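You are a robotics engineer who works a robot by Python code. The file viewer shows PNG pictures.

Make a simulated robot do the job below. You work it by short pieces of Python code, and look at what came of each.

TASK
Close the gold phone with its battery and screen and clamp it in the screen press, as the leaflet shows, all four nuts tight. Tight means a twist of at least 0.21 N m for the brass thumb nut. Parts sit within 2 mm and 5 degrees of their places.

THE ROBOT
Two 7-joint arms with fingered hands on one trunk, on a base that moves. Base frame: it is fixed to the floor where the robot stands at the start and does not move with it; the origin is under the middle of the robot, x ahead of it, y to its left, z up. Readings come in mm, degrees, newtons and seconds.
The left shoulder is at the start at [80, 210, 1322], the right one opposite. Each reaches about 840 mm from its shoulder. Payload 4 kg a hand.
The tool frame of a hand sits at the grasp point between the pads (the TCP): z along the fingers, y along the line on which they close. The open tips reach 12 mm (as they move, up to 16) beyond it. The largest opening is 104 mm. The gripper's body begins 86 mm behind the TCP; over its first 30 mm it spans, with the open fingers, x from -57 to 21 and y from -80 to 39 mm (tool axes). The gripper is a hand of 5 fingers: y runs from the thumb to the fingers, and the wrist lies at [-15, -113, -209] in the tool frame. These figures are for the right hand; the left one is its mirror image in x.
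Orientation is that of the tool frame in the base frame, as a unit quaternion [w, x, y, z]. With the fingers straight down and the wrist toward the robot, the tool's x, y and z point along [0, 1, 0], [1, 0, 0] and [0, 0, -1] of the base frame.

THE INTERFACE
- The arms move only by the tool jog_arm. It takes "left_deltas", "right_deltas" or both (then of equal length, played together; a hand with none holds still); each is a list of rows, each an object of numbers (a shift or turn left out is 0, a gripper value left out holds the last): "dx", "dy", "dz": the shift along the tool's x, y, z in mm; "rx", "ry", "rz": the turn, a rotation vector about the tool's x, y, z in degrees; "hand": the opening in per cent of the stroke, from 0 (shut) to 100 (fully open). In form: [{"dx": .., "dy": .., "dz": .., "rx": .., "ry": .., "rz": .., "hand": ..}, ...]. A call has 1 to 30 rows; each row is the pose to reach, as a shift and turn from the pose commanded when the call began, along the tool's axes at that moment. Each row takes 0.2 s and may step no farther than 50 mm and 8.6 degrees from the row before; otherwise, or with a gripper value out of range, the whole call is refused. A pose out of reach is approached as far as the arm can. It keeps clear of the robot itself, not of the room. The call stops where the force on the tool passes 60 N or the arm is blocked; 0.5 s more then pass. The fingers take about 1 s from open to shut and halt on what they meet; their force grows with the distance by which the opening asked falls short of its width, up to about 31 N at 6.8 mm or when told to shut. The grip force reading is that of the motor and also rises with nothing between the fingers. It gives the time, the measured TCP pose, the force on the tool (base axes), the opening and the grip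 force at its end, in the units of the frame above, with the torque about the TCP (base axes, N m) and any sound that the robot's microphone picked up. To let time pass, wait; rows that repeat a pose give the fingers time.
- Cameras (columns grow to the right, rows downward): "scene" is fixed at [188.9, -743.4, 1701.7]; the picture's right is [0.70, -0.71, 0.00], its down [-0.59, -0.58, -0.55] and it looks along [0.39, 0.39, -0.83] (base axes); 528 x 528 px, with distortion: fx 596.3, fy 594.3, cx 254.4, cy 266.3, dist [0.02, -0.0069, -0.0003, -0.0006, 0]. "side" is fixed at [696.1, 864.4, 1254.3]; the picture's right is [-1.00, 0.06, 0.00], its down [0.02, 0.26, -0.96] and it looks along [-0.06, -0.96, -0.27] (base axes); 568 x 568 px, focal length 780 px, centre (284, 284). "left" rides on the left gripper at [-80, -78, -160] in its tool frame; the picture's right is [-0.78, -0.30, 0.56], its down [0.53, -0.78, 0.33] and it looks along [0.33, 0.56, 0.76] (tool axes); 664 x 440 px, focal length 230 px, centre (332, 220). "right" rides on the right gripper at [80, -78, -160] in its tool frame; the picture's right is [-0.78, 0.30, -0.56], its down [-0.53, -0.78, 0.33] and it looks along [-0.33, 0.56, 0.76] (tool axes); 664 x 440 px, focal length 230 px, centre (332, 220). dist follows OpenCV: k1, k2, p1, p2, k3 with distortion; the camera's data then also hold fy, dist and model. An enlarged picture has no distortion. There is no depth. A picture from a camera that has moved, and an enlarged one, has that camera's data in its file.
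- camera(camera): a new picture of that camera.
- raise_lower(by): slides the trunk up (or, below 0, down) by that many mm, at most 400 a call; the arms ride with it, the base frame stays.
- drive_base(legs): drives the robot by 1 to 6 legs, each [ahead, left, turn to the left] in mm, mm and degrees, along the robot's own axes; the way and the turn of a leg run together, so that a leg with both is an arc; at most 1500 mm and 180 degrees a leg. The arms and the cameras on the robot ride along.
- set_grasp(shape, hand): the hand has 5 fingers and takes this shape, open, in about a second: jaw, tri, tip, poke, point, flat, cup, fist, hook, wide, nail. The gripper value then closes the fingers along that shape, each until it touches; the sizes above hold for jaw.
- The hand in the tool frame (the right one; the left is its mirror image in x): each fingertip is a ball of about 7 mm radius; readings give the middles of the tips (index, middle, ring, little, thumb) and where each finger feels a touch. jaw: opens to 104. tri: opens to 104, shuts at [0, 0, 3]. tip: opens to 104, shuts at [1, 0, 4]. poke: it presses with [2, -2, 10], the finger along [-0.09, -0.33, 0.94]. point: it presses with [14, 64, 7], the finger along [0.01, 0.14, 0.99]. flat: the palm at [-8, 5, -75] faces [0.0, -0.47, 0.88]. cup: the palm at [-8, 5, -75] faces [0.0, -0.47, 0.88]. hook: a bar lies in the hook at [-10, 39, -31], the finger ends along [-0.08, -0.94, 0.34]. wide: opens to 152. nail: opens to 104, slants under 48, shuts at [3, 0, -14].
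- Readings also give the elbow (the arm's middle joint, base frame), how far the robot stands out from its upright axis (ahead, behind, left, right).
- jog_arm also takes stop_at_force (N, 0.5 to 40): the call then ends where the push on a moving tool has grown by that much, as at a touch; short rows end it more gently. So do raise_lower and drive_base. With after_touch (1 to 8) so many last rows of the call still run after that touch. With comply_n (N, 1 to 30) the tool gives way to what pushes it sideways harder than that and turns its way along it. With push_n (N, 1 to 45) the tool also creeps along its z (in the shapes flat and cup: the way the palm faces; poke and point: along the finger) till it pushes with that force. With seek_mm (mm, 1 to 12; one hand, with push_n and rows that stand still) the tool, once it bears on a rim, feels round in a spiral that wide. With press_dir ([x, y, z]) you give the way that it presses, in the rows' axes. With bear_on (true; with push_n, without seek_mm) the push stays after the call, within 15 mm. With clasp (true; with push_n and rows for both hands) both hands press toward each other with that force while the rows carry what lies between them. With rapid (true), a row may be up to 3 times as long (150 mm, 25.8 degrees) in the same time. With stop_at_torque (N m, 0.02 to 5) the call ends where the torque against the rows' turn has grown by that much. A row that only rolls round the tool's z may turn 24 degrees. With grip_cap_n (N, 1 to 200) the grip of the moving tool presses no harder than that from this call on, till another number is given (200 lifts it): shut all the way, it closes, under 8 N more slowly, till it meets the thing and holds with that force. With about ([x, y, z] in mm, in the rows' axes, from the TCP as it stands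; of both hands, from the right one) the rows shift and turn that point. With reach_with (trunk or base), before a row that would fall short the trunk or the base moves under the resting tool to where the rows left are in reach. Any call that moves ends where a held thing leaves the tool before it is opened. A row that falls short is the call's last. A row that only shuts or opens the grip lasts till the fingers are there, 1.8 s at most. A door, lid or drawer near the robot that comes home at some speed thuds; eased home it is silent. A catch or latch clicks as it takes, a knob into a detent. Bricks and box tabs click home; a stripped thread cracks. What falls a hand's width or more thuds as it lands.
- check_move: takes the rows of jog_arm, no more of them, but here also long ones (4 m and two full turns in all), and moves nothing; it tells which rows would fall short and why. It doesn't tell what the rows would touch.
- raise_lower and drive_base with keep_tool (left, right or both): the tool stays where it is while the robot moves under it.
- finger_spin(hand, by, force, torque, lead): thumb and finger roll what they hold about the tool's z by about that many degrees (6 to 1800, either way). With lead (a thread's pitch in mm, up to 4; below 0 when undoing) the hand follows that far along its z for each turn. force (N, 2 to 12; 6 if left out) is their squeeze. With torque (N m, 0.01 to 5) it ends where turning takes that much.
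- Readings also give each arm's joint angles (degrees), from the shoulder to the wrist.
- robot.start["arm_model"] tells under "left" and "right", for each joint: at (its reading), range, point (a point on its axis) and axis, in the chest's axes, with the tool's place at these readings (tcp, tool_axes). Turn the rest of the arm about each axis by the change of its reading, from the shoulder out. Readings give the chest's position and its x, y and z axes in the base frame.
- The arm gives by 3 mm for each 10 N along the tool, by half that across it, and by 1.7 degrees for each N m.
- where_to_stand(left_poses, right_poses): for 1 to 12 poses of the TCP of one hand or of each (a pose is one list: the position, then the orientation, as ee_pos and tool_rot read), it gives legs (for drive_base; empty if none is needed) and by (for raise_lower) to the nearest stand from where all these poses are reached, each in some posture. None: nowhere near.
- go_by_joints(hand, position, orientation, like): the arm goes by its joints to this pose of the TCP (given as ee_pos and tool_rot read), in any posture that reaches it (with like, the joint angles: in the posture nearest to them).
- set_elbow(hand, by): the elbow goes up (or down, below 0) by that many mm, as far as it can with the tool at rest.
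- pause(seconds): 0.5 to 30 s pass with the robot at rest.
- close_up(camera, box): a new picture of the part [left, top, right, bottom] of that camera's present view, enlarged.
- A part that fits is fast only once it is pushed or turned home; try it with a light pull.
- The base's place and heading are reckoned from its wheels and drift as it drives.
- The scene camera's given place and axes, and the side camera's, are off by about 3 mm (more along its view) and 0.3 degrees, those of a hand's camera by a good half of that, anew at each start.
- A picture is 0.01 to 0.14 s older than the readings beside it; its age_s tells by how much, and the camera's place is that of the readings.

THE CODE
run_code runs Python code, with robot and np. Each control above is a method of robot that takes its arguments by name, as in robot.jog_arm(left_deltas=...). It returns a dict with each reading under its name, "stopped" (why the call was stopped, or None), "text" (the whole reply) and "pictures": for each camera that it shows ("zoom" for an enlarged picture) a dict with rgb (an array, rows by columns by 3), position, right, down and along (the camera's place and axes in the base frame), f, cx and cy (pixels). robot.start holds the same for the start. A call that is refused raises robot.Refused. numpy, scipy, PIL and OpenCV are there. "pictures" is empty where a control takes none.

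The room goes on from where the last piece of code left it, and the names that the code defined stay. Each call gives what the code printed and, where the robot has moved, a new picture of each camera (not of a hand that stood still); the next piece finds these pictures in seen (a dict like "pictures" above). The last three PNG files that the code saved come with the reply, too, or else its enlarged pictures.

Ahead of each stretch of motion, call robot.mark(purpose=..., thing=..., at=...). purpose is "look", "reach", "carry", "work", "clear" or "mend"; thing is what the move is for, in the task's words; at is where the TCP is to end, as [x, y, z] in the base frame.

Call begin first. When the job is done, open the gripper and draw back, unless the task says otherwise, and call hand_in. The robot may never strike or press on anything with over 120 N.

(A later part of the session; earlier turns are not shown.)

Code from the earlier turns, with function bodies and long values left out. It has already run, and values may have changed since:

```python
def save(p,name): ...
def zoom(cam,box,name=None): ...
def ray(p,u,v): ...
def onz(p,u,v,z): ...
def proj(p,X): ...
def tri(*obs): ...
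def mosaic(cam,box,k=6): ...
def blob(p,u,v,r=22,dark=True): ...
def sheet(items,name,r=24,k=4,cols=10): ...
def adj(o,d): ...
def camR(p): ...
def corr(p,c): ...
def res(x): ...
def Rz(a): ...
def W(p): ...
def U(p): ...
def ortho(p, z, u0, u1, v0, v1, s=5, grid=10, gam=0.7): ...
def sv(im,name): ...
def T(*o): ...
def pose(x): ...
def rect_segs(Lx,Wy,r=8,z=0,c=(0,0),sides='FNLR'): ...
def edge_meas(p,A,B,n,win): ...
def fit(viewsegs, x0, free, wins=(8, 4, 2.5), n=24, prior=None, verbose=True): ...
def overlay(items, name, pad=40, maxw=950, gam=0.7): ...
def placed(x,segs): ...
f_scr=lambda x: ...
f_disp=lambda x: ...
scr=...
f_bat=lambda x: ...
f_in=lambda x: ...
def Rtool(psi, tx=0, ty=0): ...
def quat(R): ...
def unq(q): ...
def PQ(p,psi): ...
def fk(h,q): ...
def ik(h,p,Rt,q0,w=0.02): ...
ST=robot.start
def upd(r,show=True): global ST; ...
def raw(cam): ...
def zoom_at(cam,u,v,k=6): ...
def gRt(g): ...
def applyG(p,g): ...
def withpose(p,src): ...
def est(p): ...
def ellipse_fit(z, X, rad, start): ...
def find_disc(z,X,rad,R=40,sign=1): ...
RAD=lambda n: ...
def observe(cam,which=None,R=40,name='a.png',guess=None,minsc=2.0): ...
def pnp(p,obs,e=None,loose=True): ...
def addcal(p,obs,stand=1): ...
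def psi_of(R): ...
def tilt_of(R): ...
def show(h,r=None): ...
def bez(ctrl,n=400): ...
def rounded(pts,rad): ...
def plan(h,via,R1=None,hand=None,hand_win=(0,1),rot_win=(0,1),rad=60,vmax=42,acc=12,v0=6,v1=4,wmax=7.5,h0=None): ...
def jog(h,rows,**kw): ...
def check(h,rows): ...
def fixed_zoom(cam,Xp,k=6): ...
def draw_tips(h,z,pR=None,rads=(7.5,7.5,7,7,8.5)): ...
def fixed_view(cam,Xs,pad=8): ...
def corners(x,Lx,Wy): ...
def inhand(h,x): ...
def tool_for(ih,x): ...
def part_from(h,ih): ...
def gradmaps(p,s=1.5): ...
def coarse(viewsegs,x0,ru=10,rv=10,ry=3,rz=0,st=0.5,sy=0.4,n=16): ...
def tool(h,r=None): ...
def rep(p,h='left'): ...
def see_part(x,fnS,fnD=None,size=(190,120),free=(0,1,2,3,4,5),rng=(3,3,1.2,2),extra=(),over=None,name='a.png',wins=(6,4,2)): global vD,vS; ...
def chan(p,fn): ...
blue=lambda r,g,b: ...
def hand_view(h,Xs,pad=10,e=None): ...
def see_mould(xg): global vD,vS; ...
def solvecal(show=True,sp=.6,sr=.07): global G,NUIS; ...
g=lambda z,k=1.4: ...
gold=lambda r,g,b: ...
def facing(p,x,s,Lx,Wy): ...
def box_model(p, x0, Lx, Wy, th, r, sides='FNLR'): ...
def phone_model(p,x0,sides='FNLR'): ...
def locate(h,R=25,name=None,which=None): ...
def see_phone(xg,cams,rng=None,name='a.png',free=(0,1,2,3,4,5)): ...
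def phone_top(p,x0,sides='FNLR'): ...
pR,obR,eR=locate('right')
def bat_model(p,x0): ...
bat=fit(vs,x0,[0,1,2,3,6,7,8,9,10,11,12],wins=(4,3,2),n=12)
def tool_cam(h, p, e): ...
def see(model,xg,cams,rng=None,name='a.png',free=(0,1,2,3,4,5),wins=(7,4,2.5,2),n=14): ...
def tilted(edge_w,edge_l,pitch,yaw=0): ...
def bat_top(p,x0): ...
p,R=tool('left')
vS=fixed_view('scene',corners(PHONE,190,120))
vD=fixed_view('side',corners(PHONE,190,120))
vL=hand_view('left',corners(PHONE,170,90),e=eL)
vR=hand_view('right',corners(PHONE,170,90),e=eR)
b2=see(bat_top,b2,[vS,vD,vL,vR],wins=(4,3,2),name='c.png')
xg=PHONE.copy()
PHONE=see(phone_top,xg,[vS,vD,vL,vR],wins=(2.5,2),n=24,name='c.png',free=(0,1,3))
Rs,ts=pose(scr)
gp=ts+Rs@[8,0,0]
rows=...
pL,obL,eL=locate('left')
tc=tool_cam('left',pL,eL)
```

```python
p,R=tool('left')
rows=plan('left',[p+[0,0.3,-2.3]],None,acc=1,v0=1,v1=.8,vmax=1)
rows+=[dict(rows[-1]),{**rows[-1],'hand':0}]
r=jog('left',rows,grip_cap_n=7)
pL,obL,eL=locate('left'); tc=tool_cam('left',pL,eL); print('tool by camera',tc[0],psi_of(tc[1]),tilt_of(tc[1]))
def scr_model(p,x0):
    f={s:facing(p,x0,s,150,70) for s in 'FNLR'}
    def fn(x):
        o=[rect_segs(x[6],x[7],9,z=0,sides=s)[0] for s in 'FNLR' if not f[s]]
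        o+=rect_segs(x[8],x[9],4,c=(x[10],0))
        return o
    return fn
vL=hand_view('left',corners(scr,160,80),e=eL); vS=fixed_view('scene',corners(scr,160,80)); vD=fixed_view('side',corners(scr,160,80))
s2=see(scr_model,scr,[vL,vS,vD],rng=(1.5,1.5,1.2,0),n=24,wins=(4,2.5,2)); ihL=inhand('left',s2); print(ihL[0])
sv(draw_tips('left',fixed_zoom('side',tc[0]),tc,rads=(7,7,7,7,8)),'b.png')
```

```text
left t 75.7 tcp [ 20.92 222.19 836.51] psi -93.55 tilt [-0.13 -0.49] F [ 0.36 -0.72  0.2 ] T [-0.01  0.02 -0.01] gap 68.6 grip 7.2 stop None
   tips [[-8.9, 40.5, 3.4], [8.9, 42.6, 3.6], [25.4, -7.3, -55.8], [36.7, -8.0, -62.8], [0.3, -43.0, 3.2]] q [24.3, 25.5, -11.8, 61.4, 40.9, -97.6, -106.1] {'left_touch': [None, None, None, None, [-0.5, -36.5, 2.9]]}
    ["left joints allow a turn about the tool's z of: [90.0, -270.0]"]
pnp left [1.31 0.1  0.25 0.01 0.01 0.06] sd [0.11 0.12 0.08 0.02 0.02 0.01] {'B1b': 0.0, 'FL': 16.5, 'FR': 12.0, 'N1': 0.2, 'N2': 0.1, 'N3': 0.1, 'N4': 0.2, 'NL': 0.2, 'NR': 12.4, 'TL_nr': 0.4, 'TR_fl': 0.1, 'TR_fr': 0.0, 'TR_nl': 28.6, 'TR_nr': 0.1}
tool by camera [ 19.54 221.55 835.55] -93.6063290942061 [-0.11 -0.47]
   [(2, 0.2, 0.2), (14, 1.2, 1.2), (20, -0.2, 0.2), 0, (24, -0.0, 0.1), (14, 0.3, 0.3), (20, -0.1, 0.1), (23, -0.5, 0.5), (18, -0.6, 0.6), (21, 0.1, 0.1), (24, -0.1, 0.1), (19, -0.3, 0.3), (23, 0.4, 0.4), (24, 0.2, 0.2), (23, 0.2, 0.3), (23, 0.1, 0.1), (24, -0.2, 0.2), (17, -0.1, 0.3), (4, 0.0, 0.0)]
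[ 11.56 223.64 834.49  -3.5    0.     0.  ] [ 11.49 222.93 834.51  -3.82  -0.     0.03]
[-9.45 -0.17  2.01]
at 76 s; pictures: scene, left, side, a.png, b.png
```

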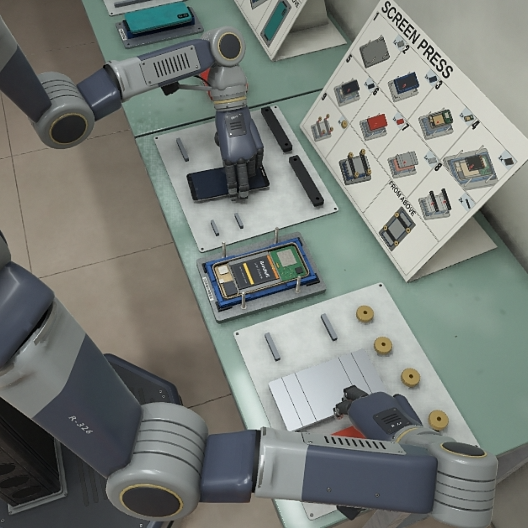

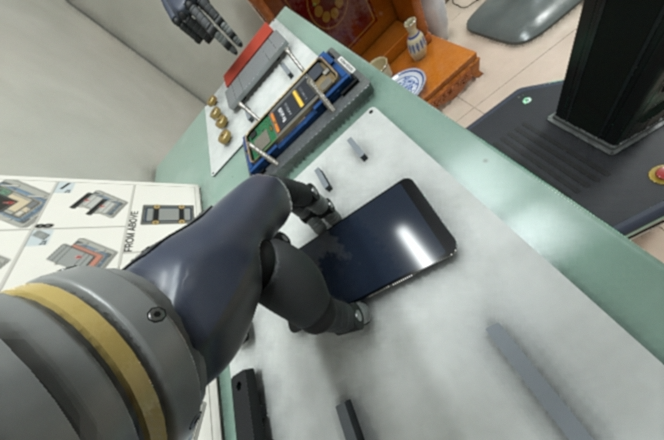

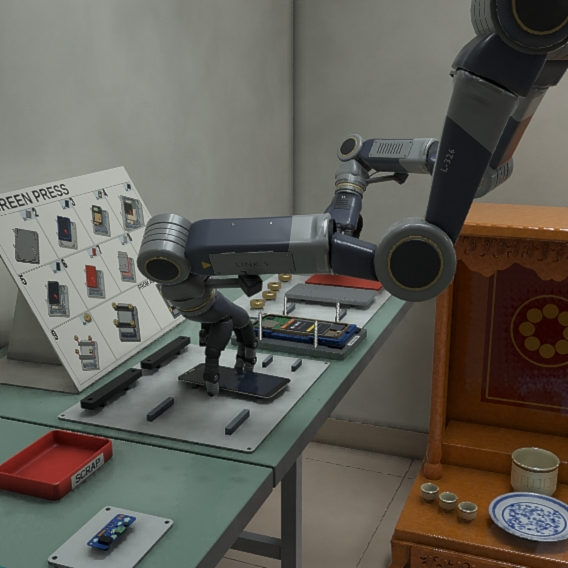

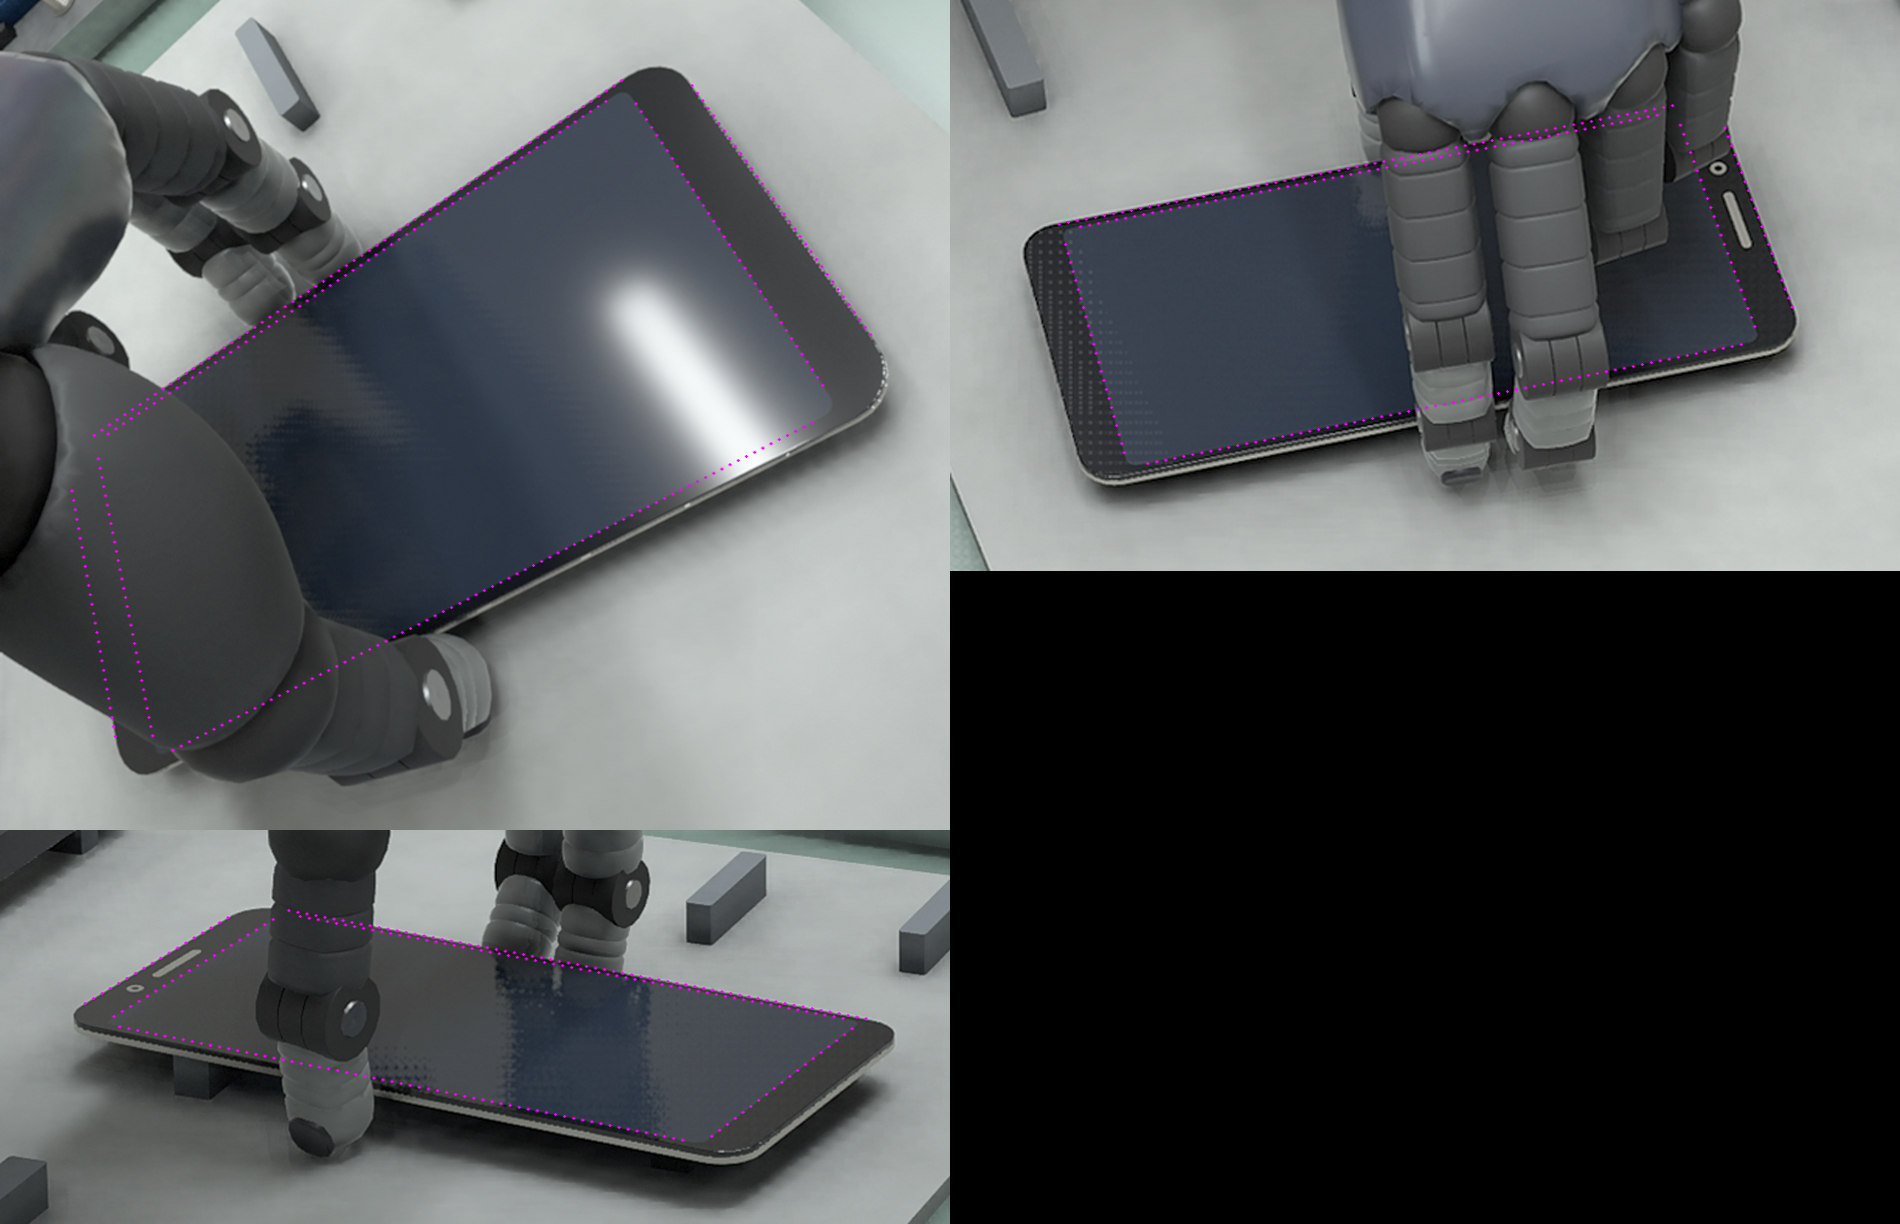

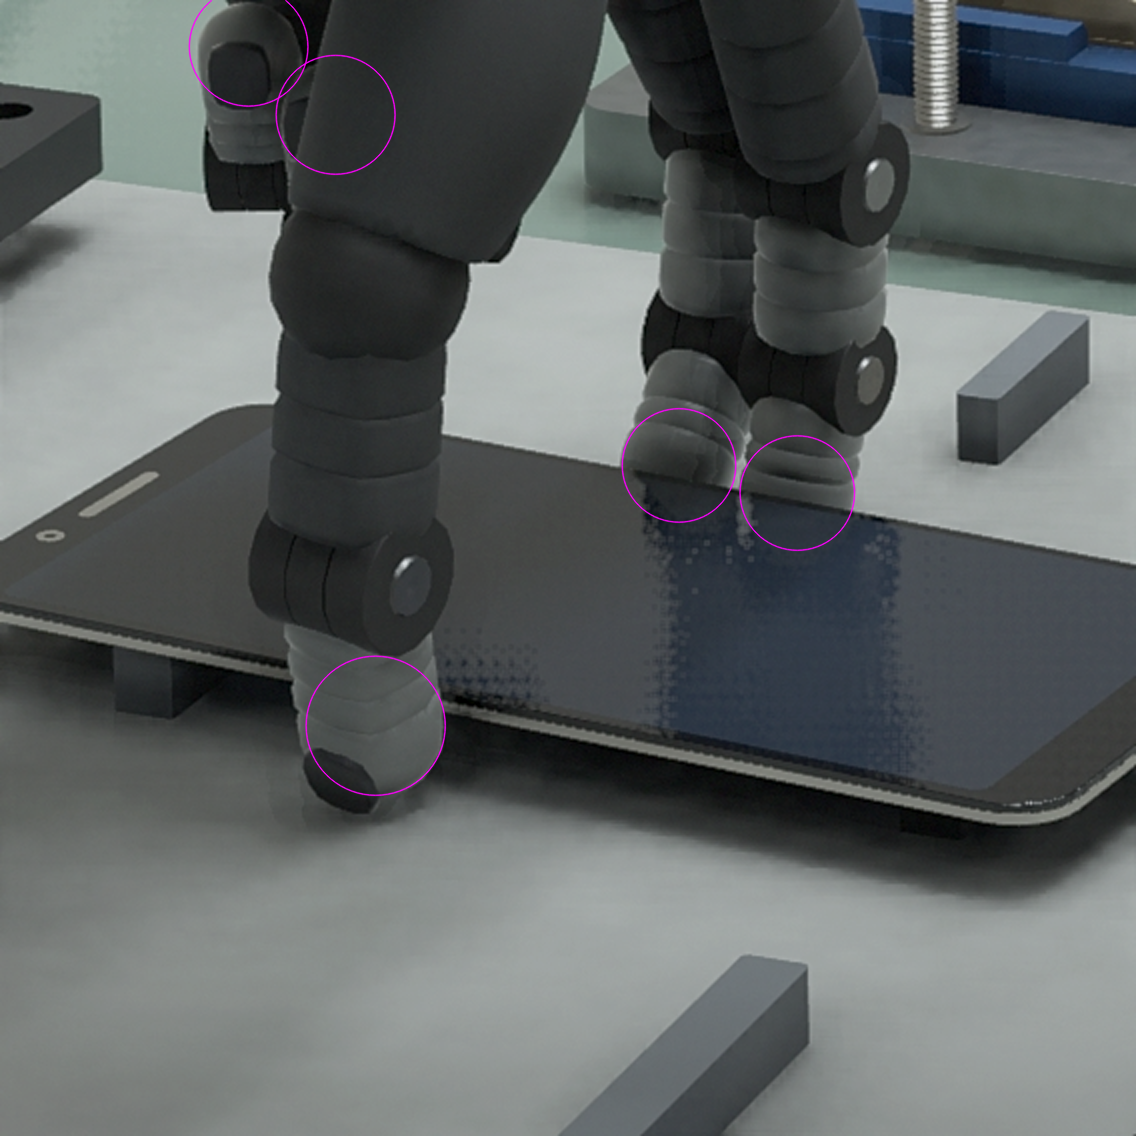

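```python
r=upd(robot.pause(seconds=0.5)); show('left')
```

```text
left t 76.2 tcp [ 20.92 222.19 836.51] psi -93.55 tilt [-0.13 -0.49] F [ 0.04 -0.09  1.2 ] T [0.05 0.04 0.04] gap 63.5 grip 6.4 stop None
   tips [[-8.5, 38.5, 3.4], [8.3, 36.8, 3.8], [24.5, -7.6, -60.5], [37.0, -8.0, -65.5], [0.5, -38.9, 2.6]] q [24.3, 25.5, -11.8, 61.4, 40.9, -97.5, -106.1] {'left_touch': [[-9.3, 37.4, -6.3], None, None, None, [-1.4, -36.6, 5.6]]}
at 76 s; pictures: scene, left, side
```

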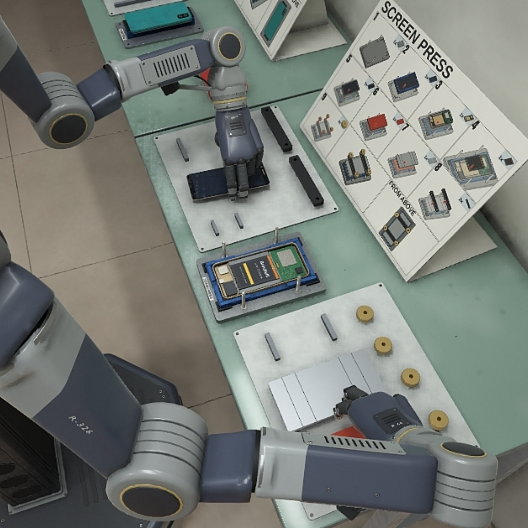

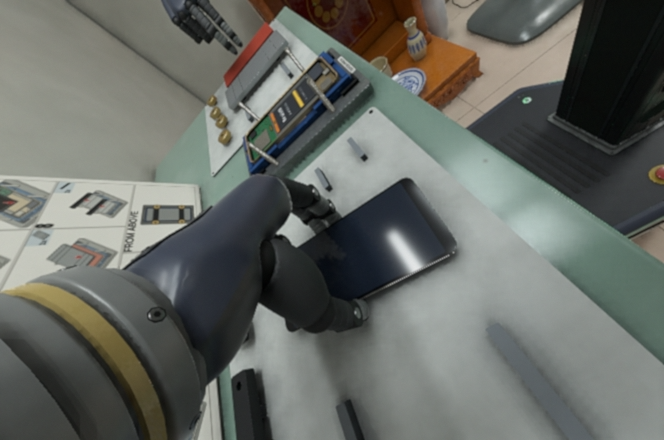

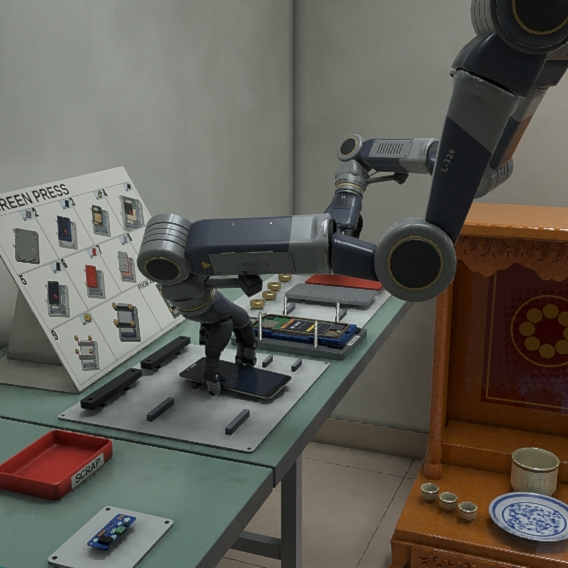

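```python
pL,obL,eL=locate('left'); tc=tool_cam('left',pL,eL); print('tool by camera',tc[0],psi_of(tc[1]),tilt_of(tc[1]))
xg=s2.copy(); xg[2]+=4; xg[4]=-7
vL=hand_view('left',corners(xg,170,90),e=eL); vS=fixed_view('scene',corners(xg,170,90)); vD=fixed_view('side',corners(xg,170,100)); vR=hand_view('right',corners(xg,170,100),e=eR)
overlay([(c,placed(xg,scr_model(c,xg)(xg))) for c in (vL,vS,vD,vR)],'a.png',pad=70)
sv(draw_tips('left',fixed_zoom('side',tc[0]),tc,rads=(7,7,7,7,8)),'b.png')
```

```text
pnp left [1.33 0.08 0.26 0.01 0.02 0.05] sd [0.11 0.12 0.07 0.02 0.02 0.01] {'B1b': 0.1, 'FL': 15.3, 'FR': 27.4, 'N1': 0.1, 'N2': 0.0, 'N3': 0.1, 'N4': 0.1, 'NL': 0.1, 'NR': 12.5, 'TL_nr': 0.4, 'TR_fl': 0.2, 'TR_fr': 0.1, 'TR_nl': 28.8, 'TR_nr': 0.1}
tool by camera [ 19.5  221.54 835.54] -93.60405886586392 [-0.12 -0.47]
at 76 s; pictures: a.png, b.png
```

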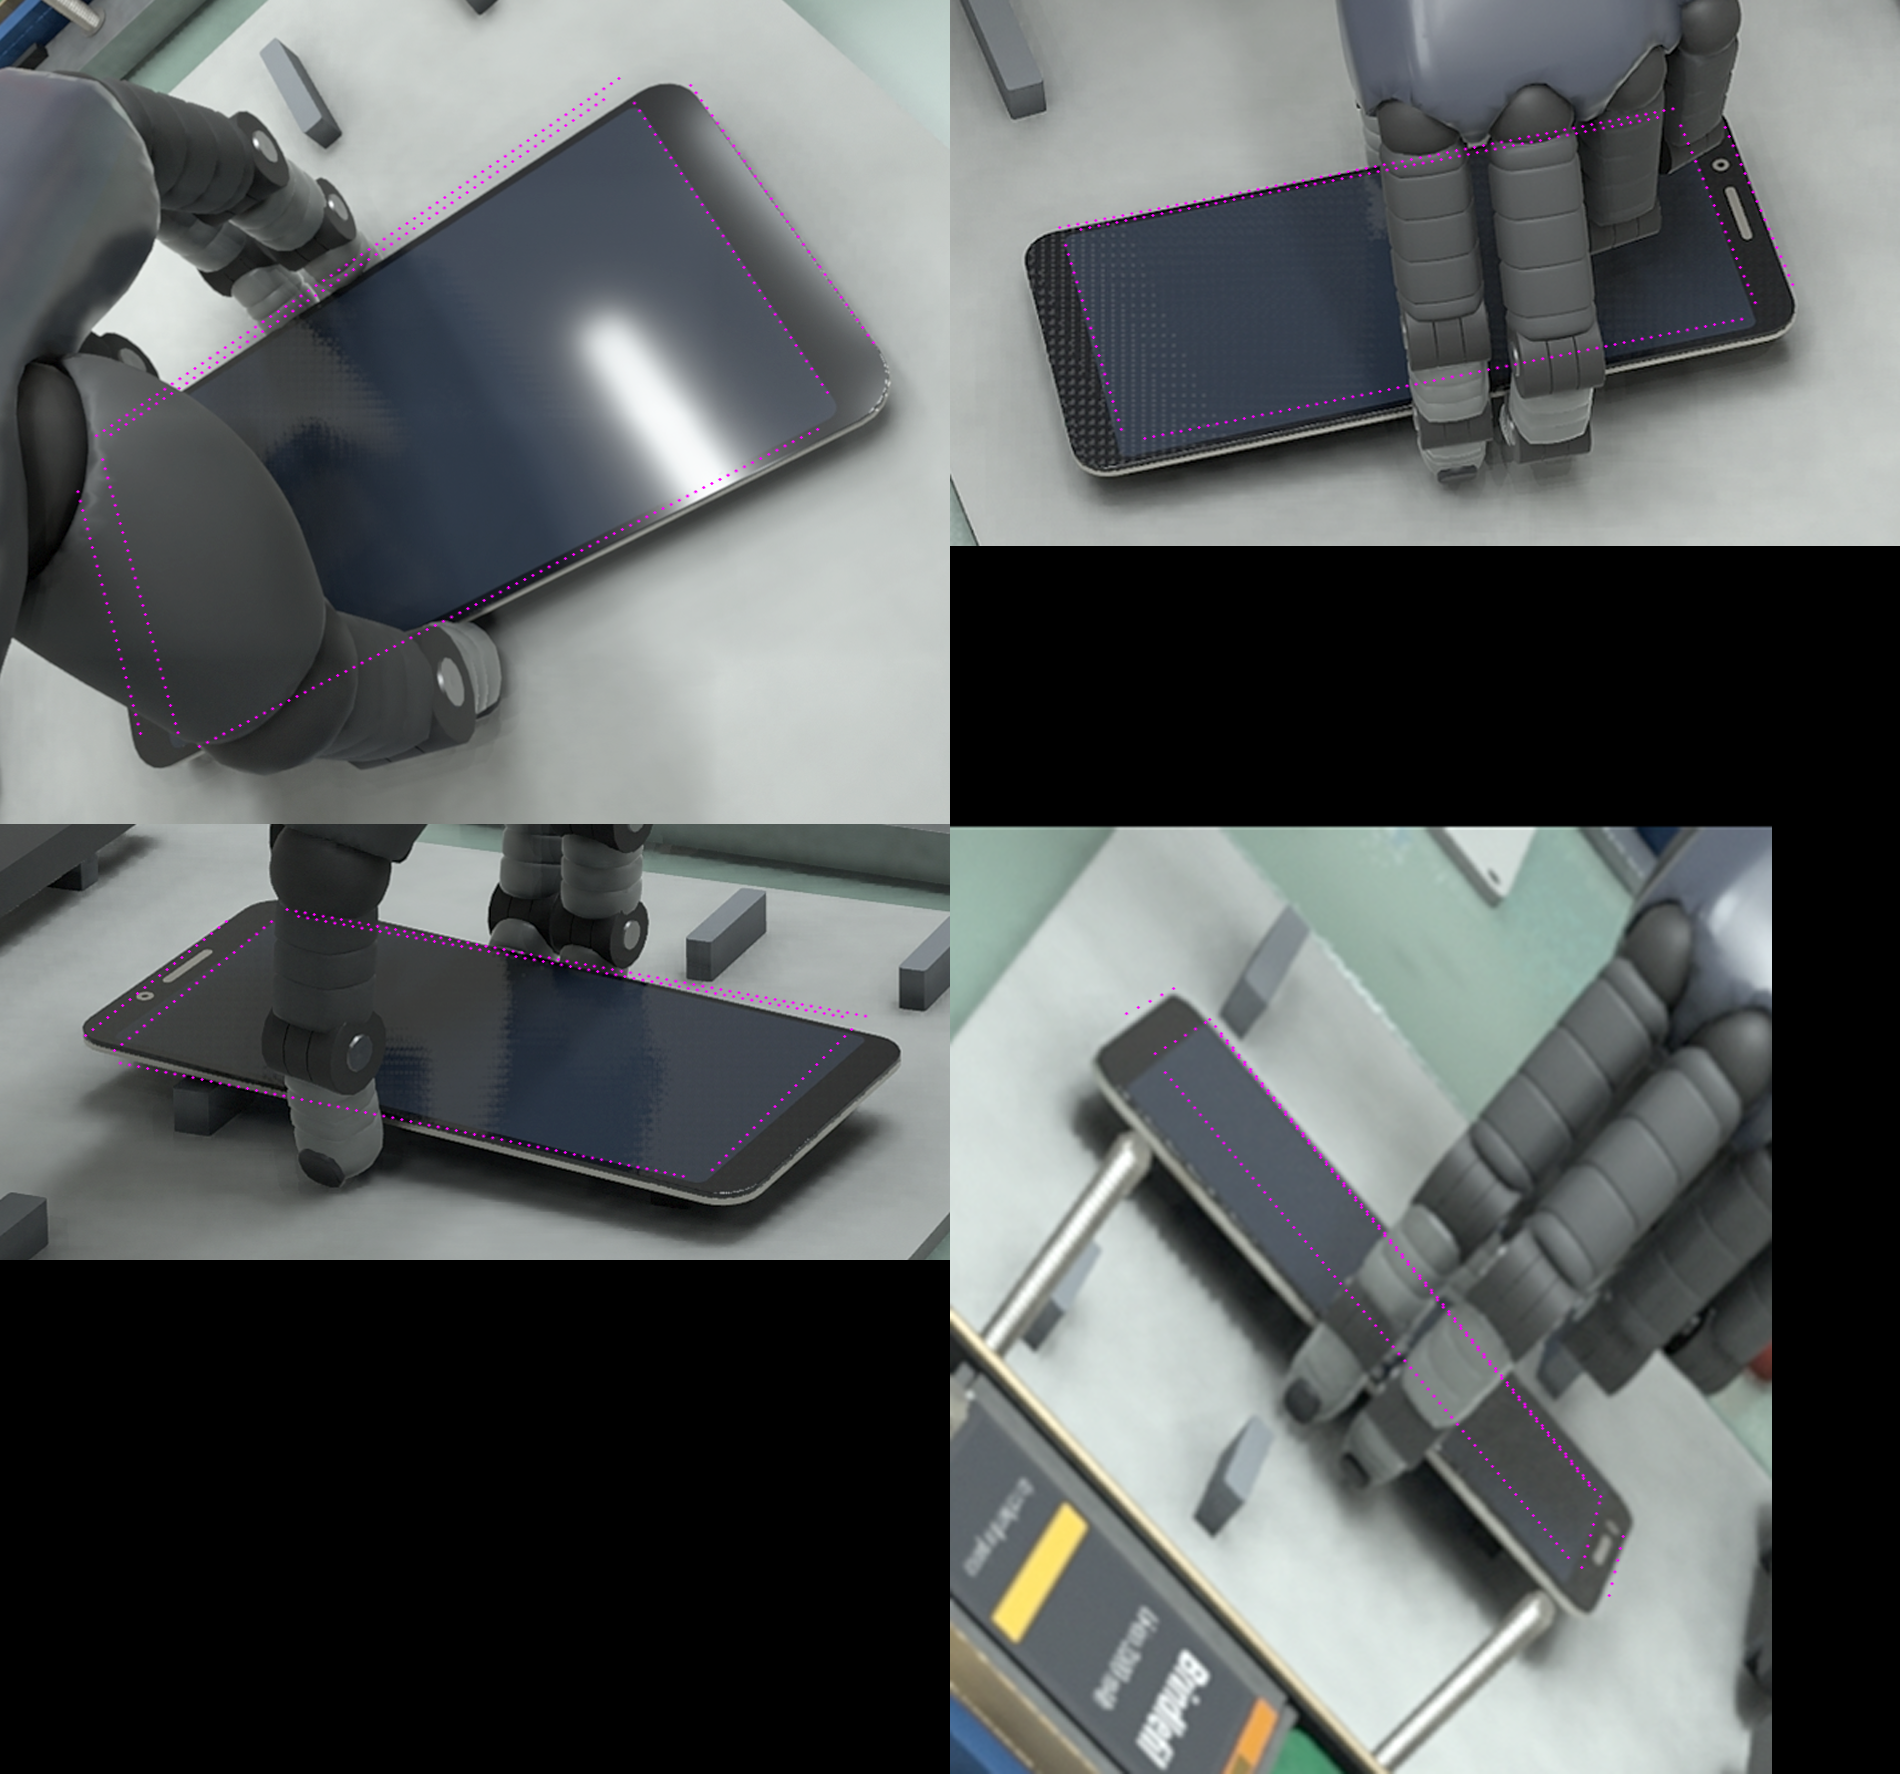

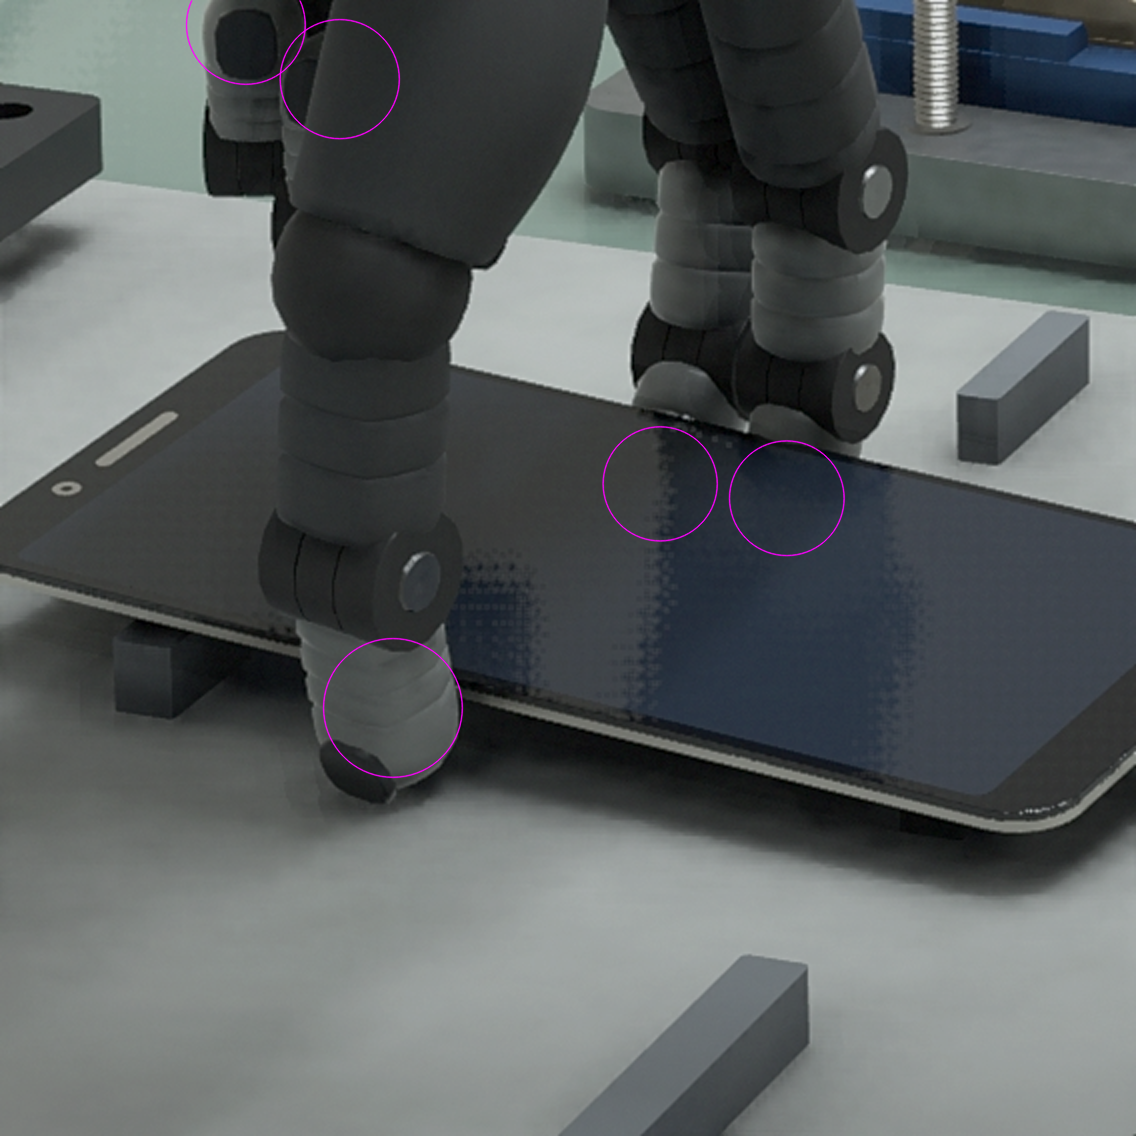

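```python
robot.mark(purpose='mend',thing='screen',at=rep(tool('left')[0]))
r=jog('left',[{'hand':66},{'hand':70},{'hand':74},{'hand':80}])
pL,obL,eL=locate('left'); tc=tool_cam('left',pL,eL); print('tool by camera',tc[0],psi_of(tc[1]),tilt_of(tc[1]))
vL=hand_view('left',corners(s2,170,90),e=eL); vS=fixed_view('scene',corners(s2,170,90)); vD=fixed_view('side',corners(s2,170,90))
s2=see(scr_model,s2,[vL,vS,vD],rng=(4,4,3.2,0),n=24,wins=(4,2.5,2))
sv(draw_tips('left',fixed_zoom('side',tc[0]),tc,rads=(7,7,7,7,8)),'b.png')
```

```text
left t 78.0 tcp [ 20.96 222.32 836.11] psi -93.55 tilt [-0.13 -0.49] F [-0.58  0.05  0.  ] T [-0.   -0.04  0.01] gap 84.3 grip 0.0 stop None
   tips [[-9.4, 48.8, 4.2], [8.3, 49.2, 4.4], [24.9, -6.9, -56.0], [36.7, -8.5, -62.2], [-0.6, -50.3, 3.3]] q [24.3, 25.5, -11.8, 61.3, 41.0, -97.5, -106.2] {}
    ["left joints allow a turn about the tool's z of: [90.0, -270.0]"]
pnp left [1.36 0.07 0.22 0.   0.01 0.06] sd [0.11 0.12 0.08 0.02 0.02 0.01] {'B1b': 0.1, 'FL': 16.6, 'FR': 12.2, 'N1': 0.1, 'N2': 0.1, 'N3': 0.0, 'N4': 0.1, 'NL': 0.1, 'NR': 13.0, 'TL_nr': 0.4, 'TR_fl': 0.1, 'TR_fr': 0.1, 'TR_nl': 28.5, 'TR_nr': 0.1}
tool by camera [ 19.53 221.7  835.16] -93.6014841689003 [-0.11 -0.47]
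   [(1, -0.0, 0.0), (11, 0.7, 0.7), (20, -0.2, 0.2), 0, (24, 0.1, 0.1), (13, 0.3, 0.3), (21, -0.2, 0.2), (24, -0.1, 0.1), (21, -0.6, 0.6), (22, 0.4, 0.4), (24, -0.1, 0.1), (19, -0.3, 0.3), (21, 0.6, 0.6), (24, 0.1, 0.1), (20, 0.2, 0.2), (20, 0.1, 0.1), (24, -0.2, 0.2), (17, -0.3, 0.4), (5, 0.2, 0.2)]
[ 11.49 222.93 834.51  -3.82  -0.     0.03] [ 10.74 221.21 834.54  -5.3    0.05   0.03]
at 78 s; pictures: scene, left, side, a.png, b.png
```

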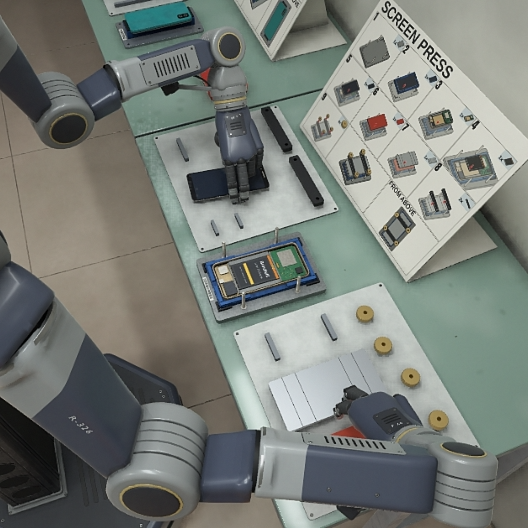

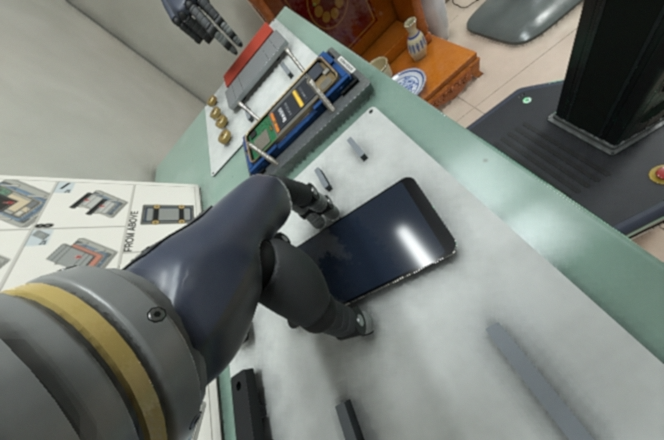

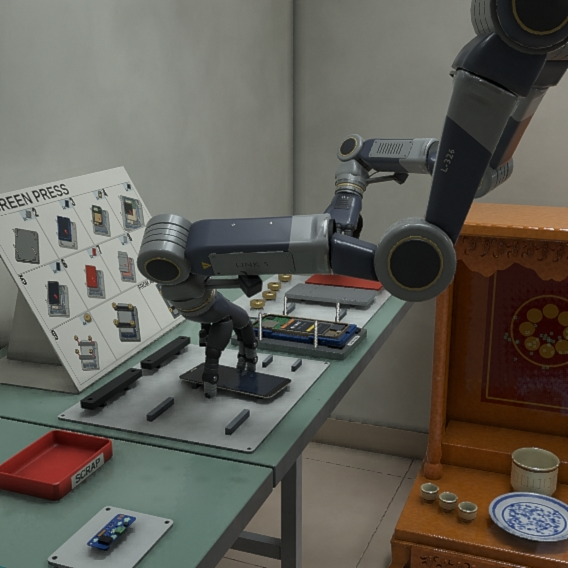

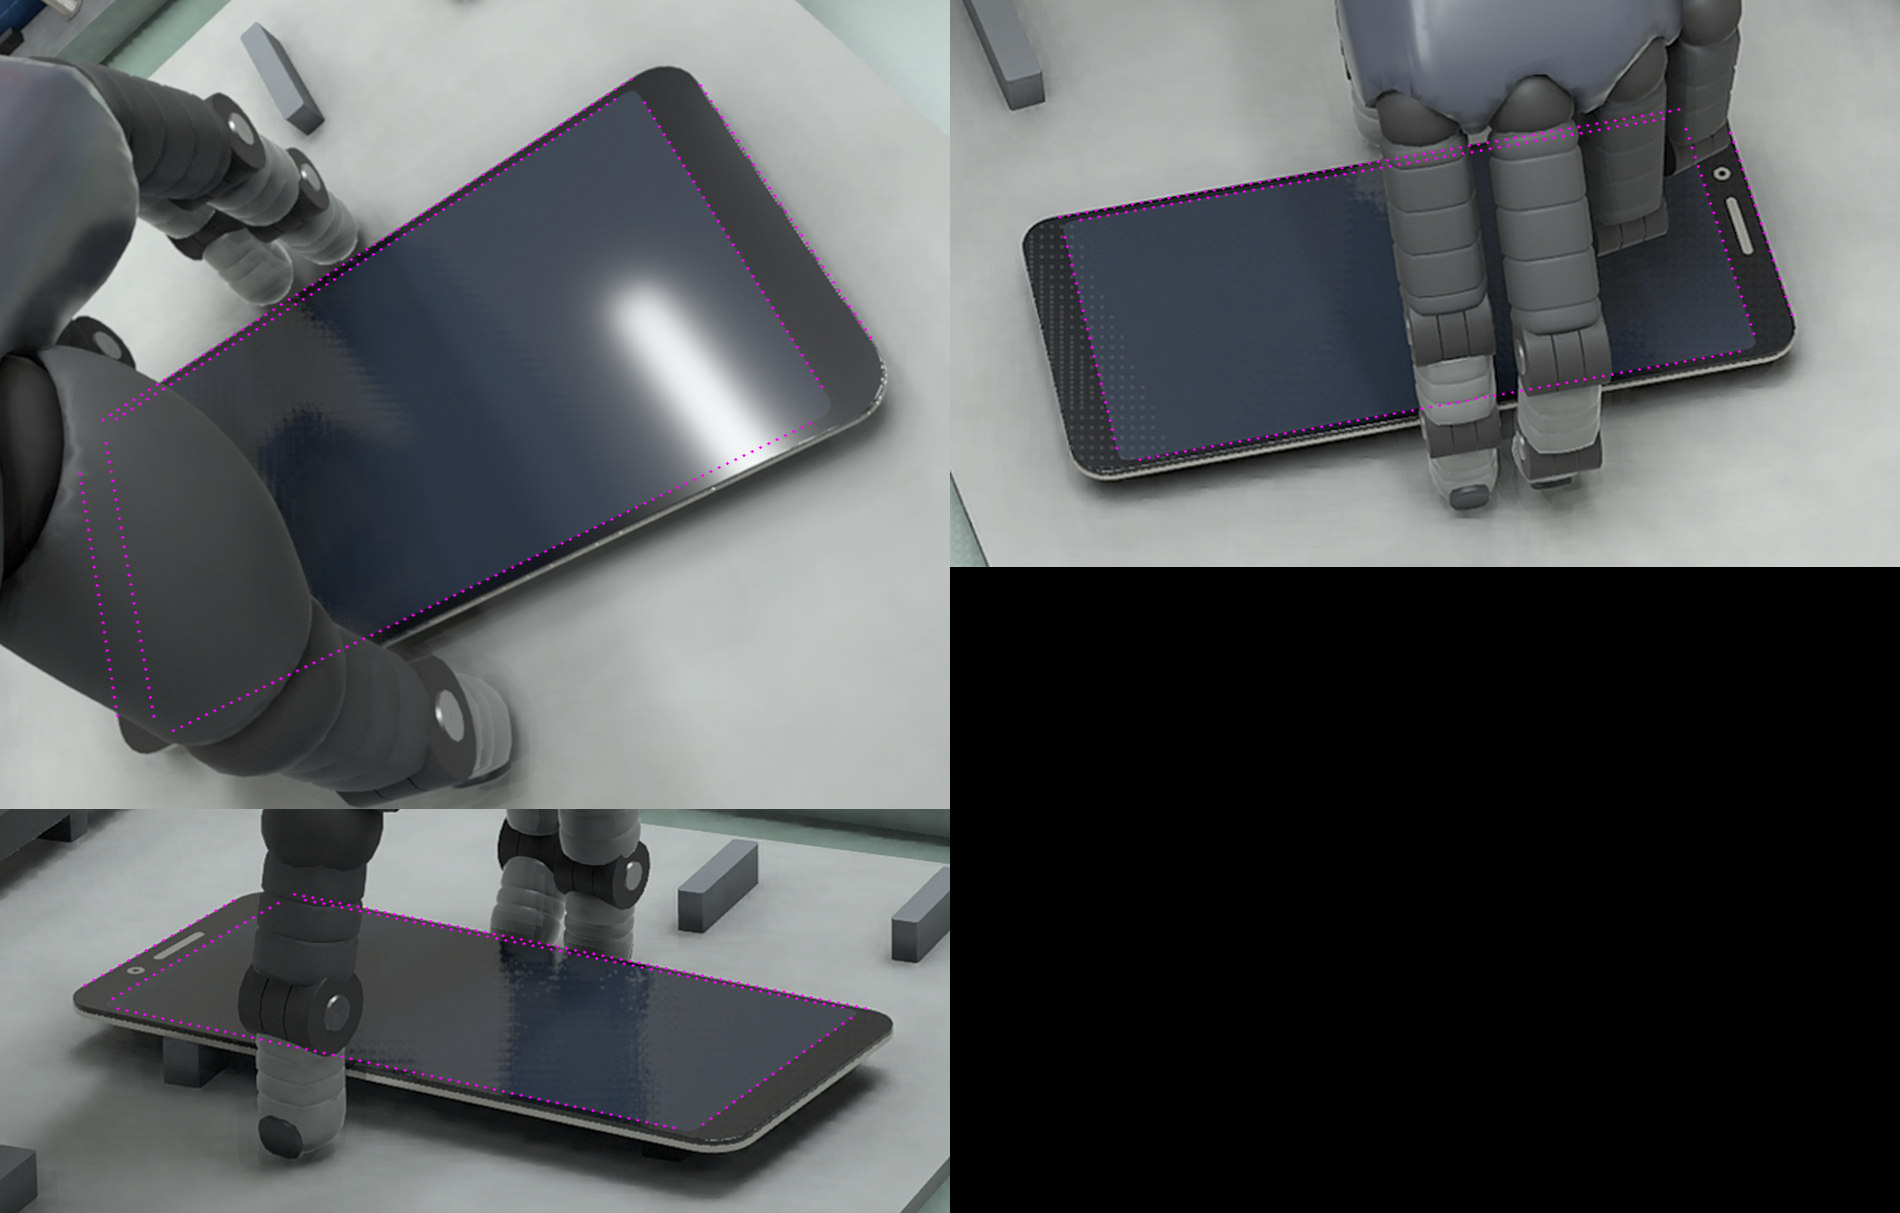

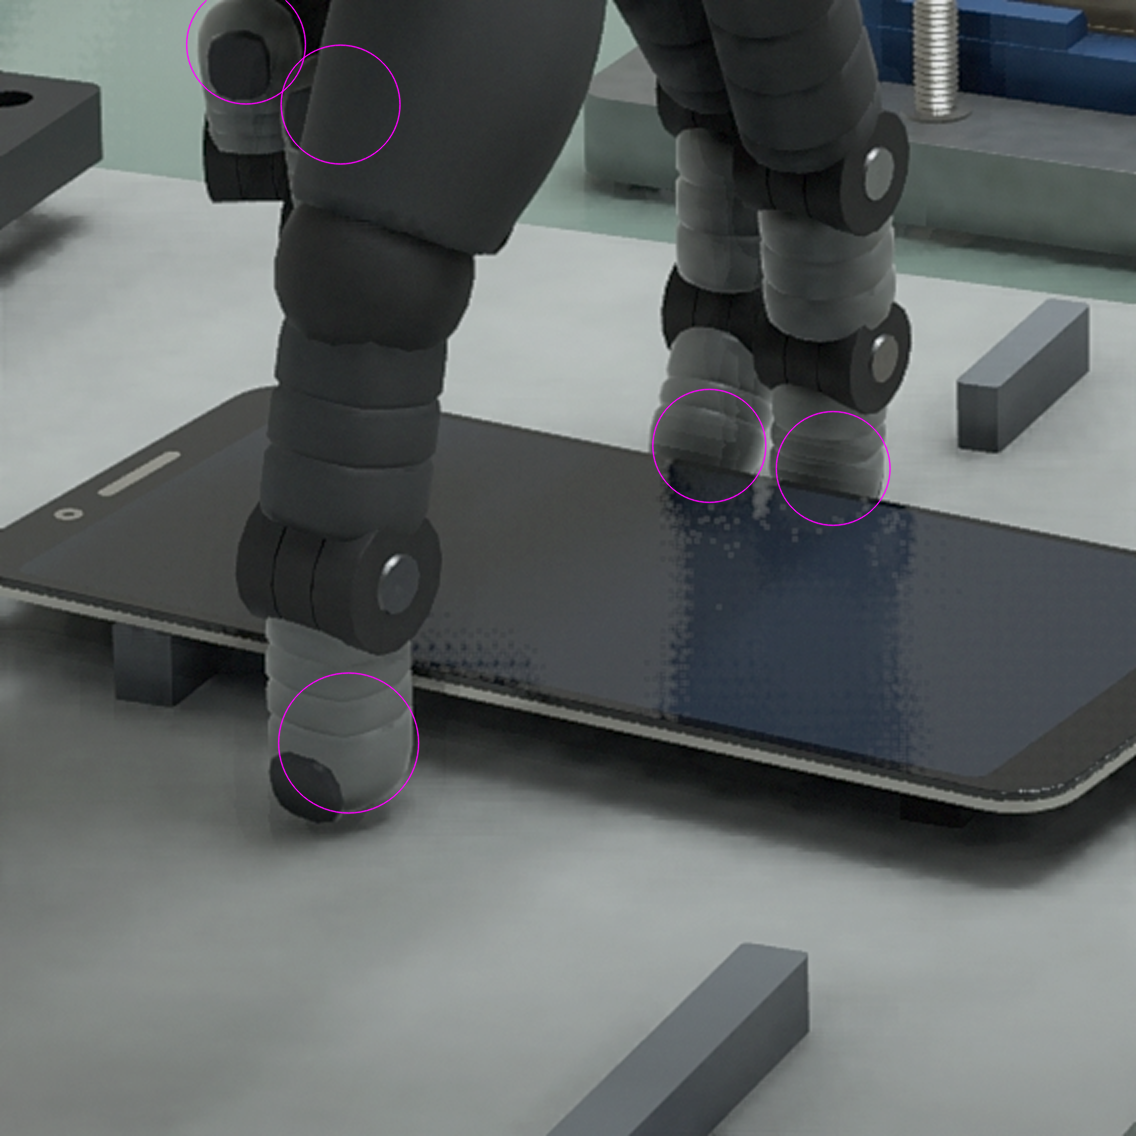

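```python
p,R=tool('left')
rows=plan('left',[p+[0,-2.0,2.0]],Rtool(-95.2,tx=-.6),acc=1,v0=1,v1=.8,vmax=1)
r=jog('left',rows)
pL,obL,eL=locate('left'); tc=tool_cam('left',pL,eL); print('tool by camera',tc[0],psi_of(tc[1]),tilt_of(tc[1]))
```

```text
left t 78.9 tcp [ 21.05 221.92 838.41] psi -95.44 tilt [ 0.2  -0.43] F [-0.4   0.14 -0.4 ] T [-0.03 -0.   -0.02] gap 84.4 grip 0.1 stop None
   tips [[-9.4, 48.8, 4.2], [8.3, 49.2, 4.4], [25.1, -7.1, -54.8], [36.7, -8.5, -62.2], [-0.6, -50.3, 3.3]] q [24.1, 26.0, -12.2, 61.2, 41.0, -98.3, -107.2] {}
    ["left joints allow a turn about the tool's z of: [90.0, -270.0]"]
pnp left [-0.06 -0.07  0.12  0.02 -0.01  0.01] sd [0.11 0.13 0.07 0.02 0.02 0.01] {'B1b': 0.1, 'FL': 16.6, 'FR': 12.2, 'N1': 0.1, 'N2': 0.1, 'N3': 0.1, 'N4': 0.1, 'NL': 0.1, 'NR': 12.5, 'TL_nr': 0.2, 'TR_fl': 0.2, 'TR_fr': 0.1, 'TR_nl': 20.5, 'TR_nr': 0.2}
tool by camera [ 20.58 220.71 838.41] -95.45425523269863 [ 0.2  -0.45]
at 79 s; pictures: scene, side, 600_zoom.png, 601_zoom.png, 602_zoom.png
```

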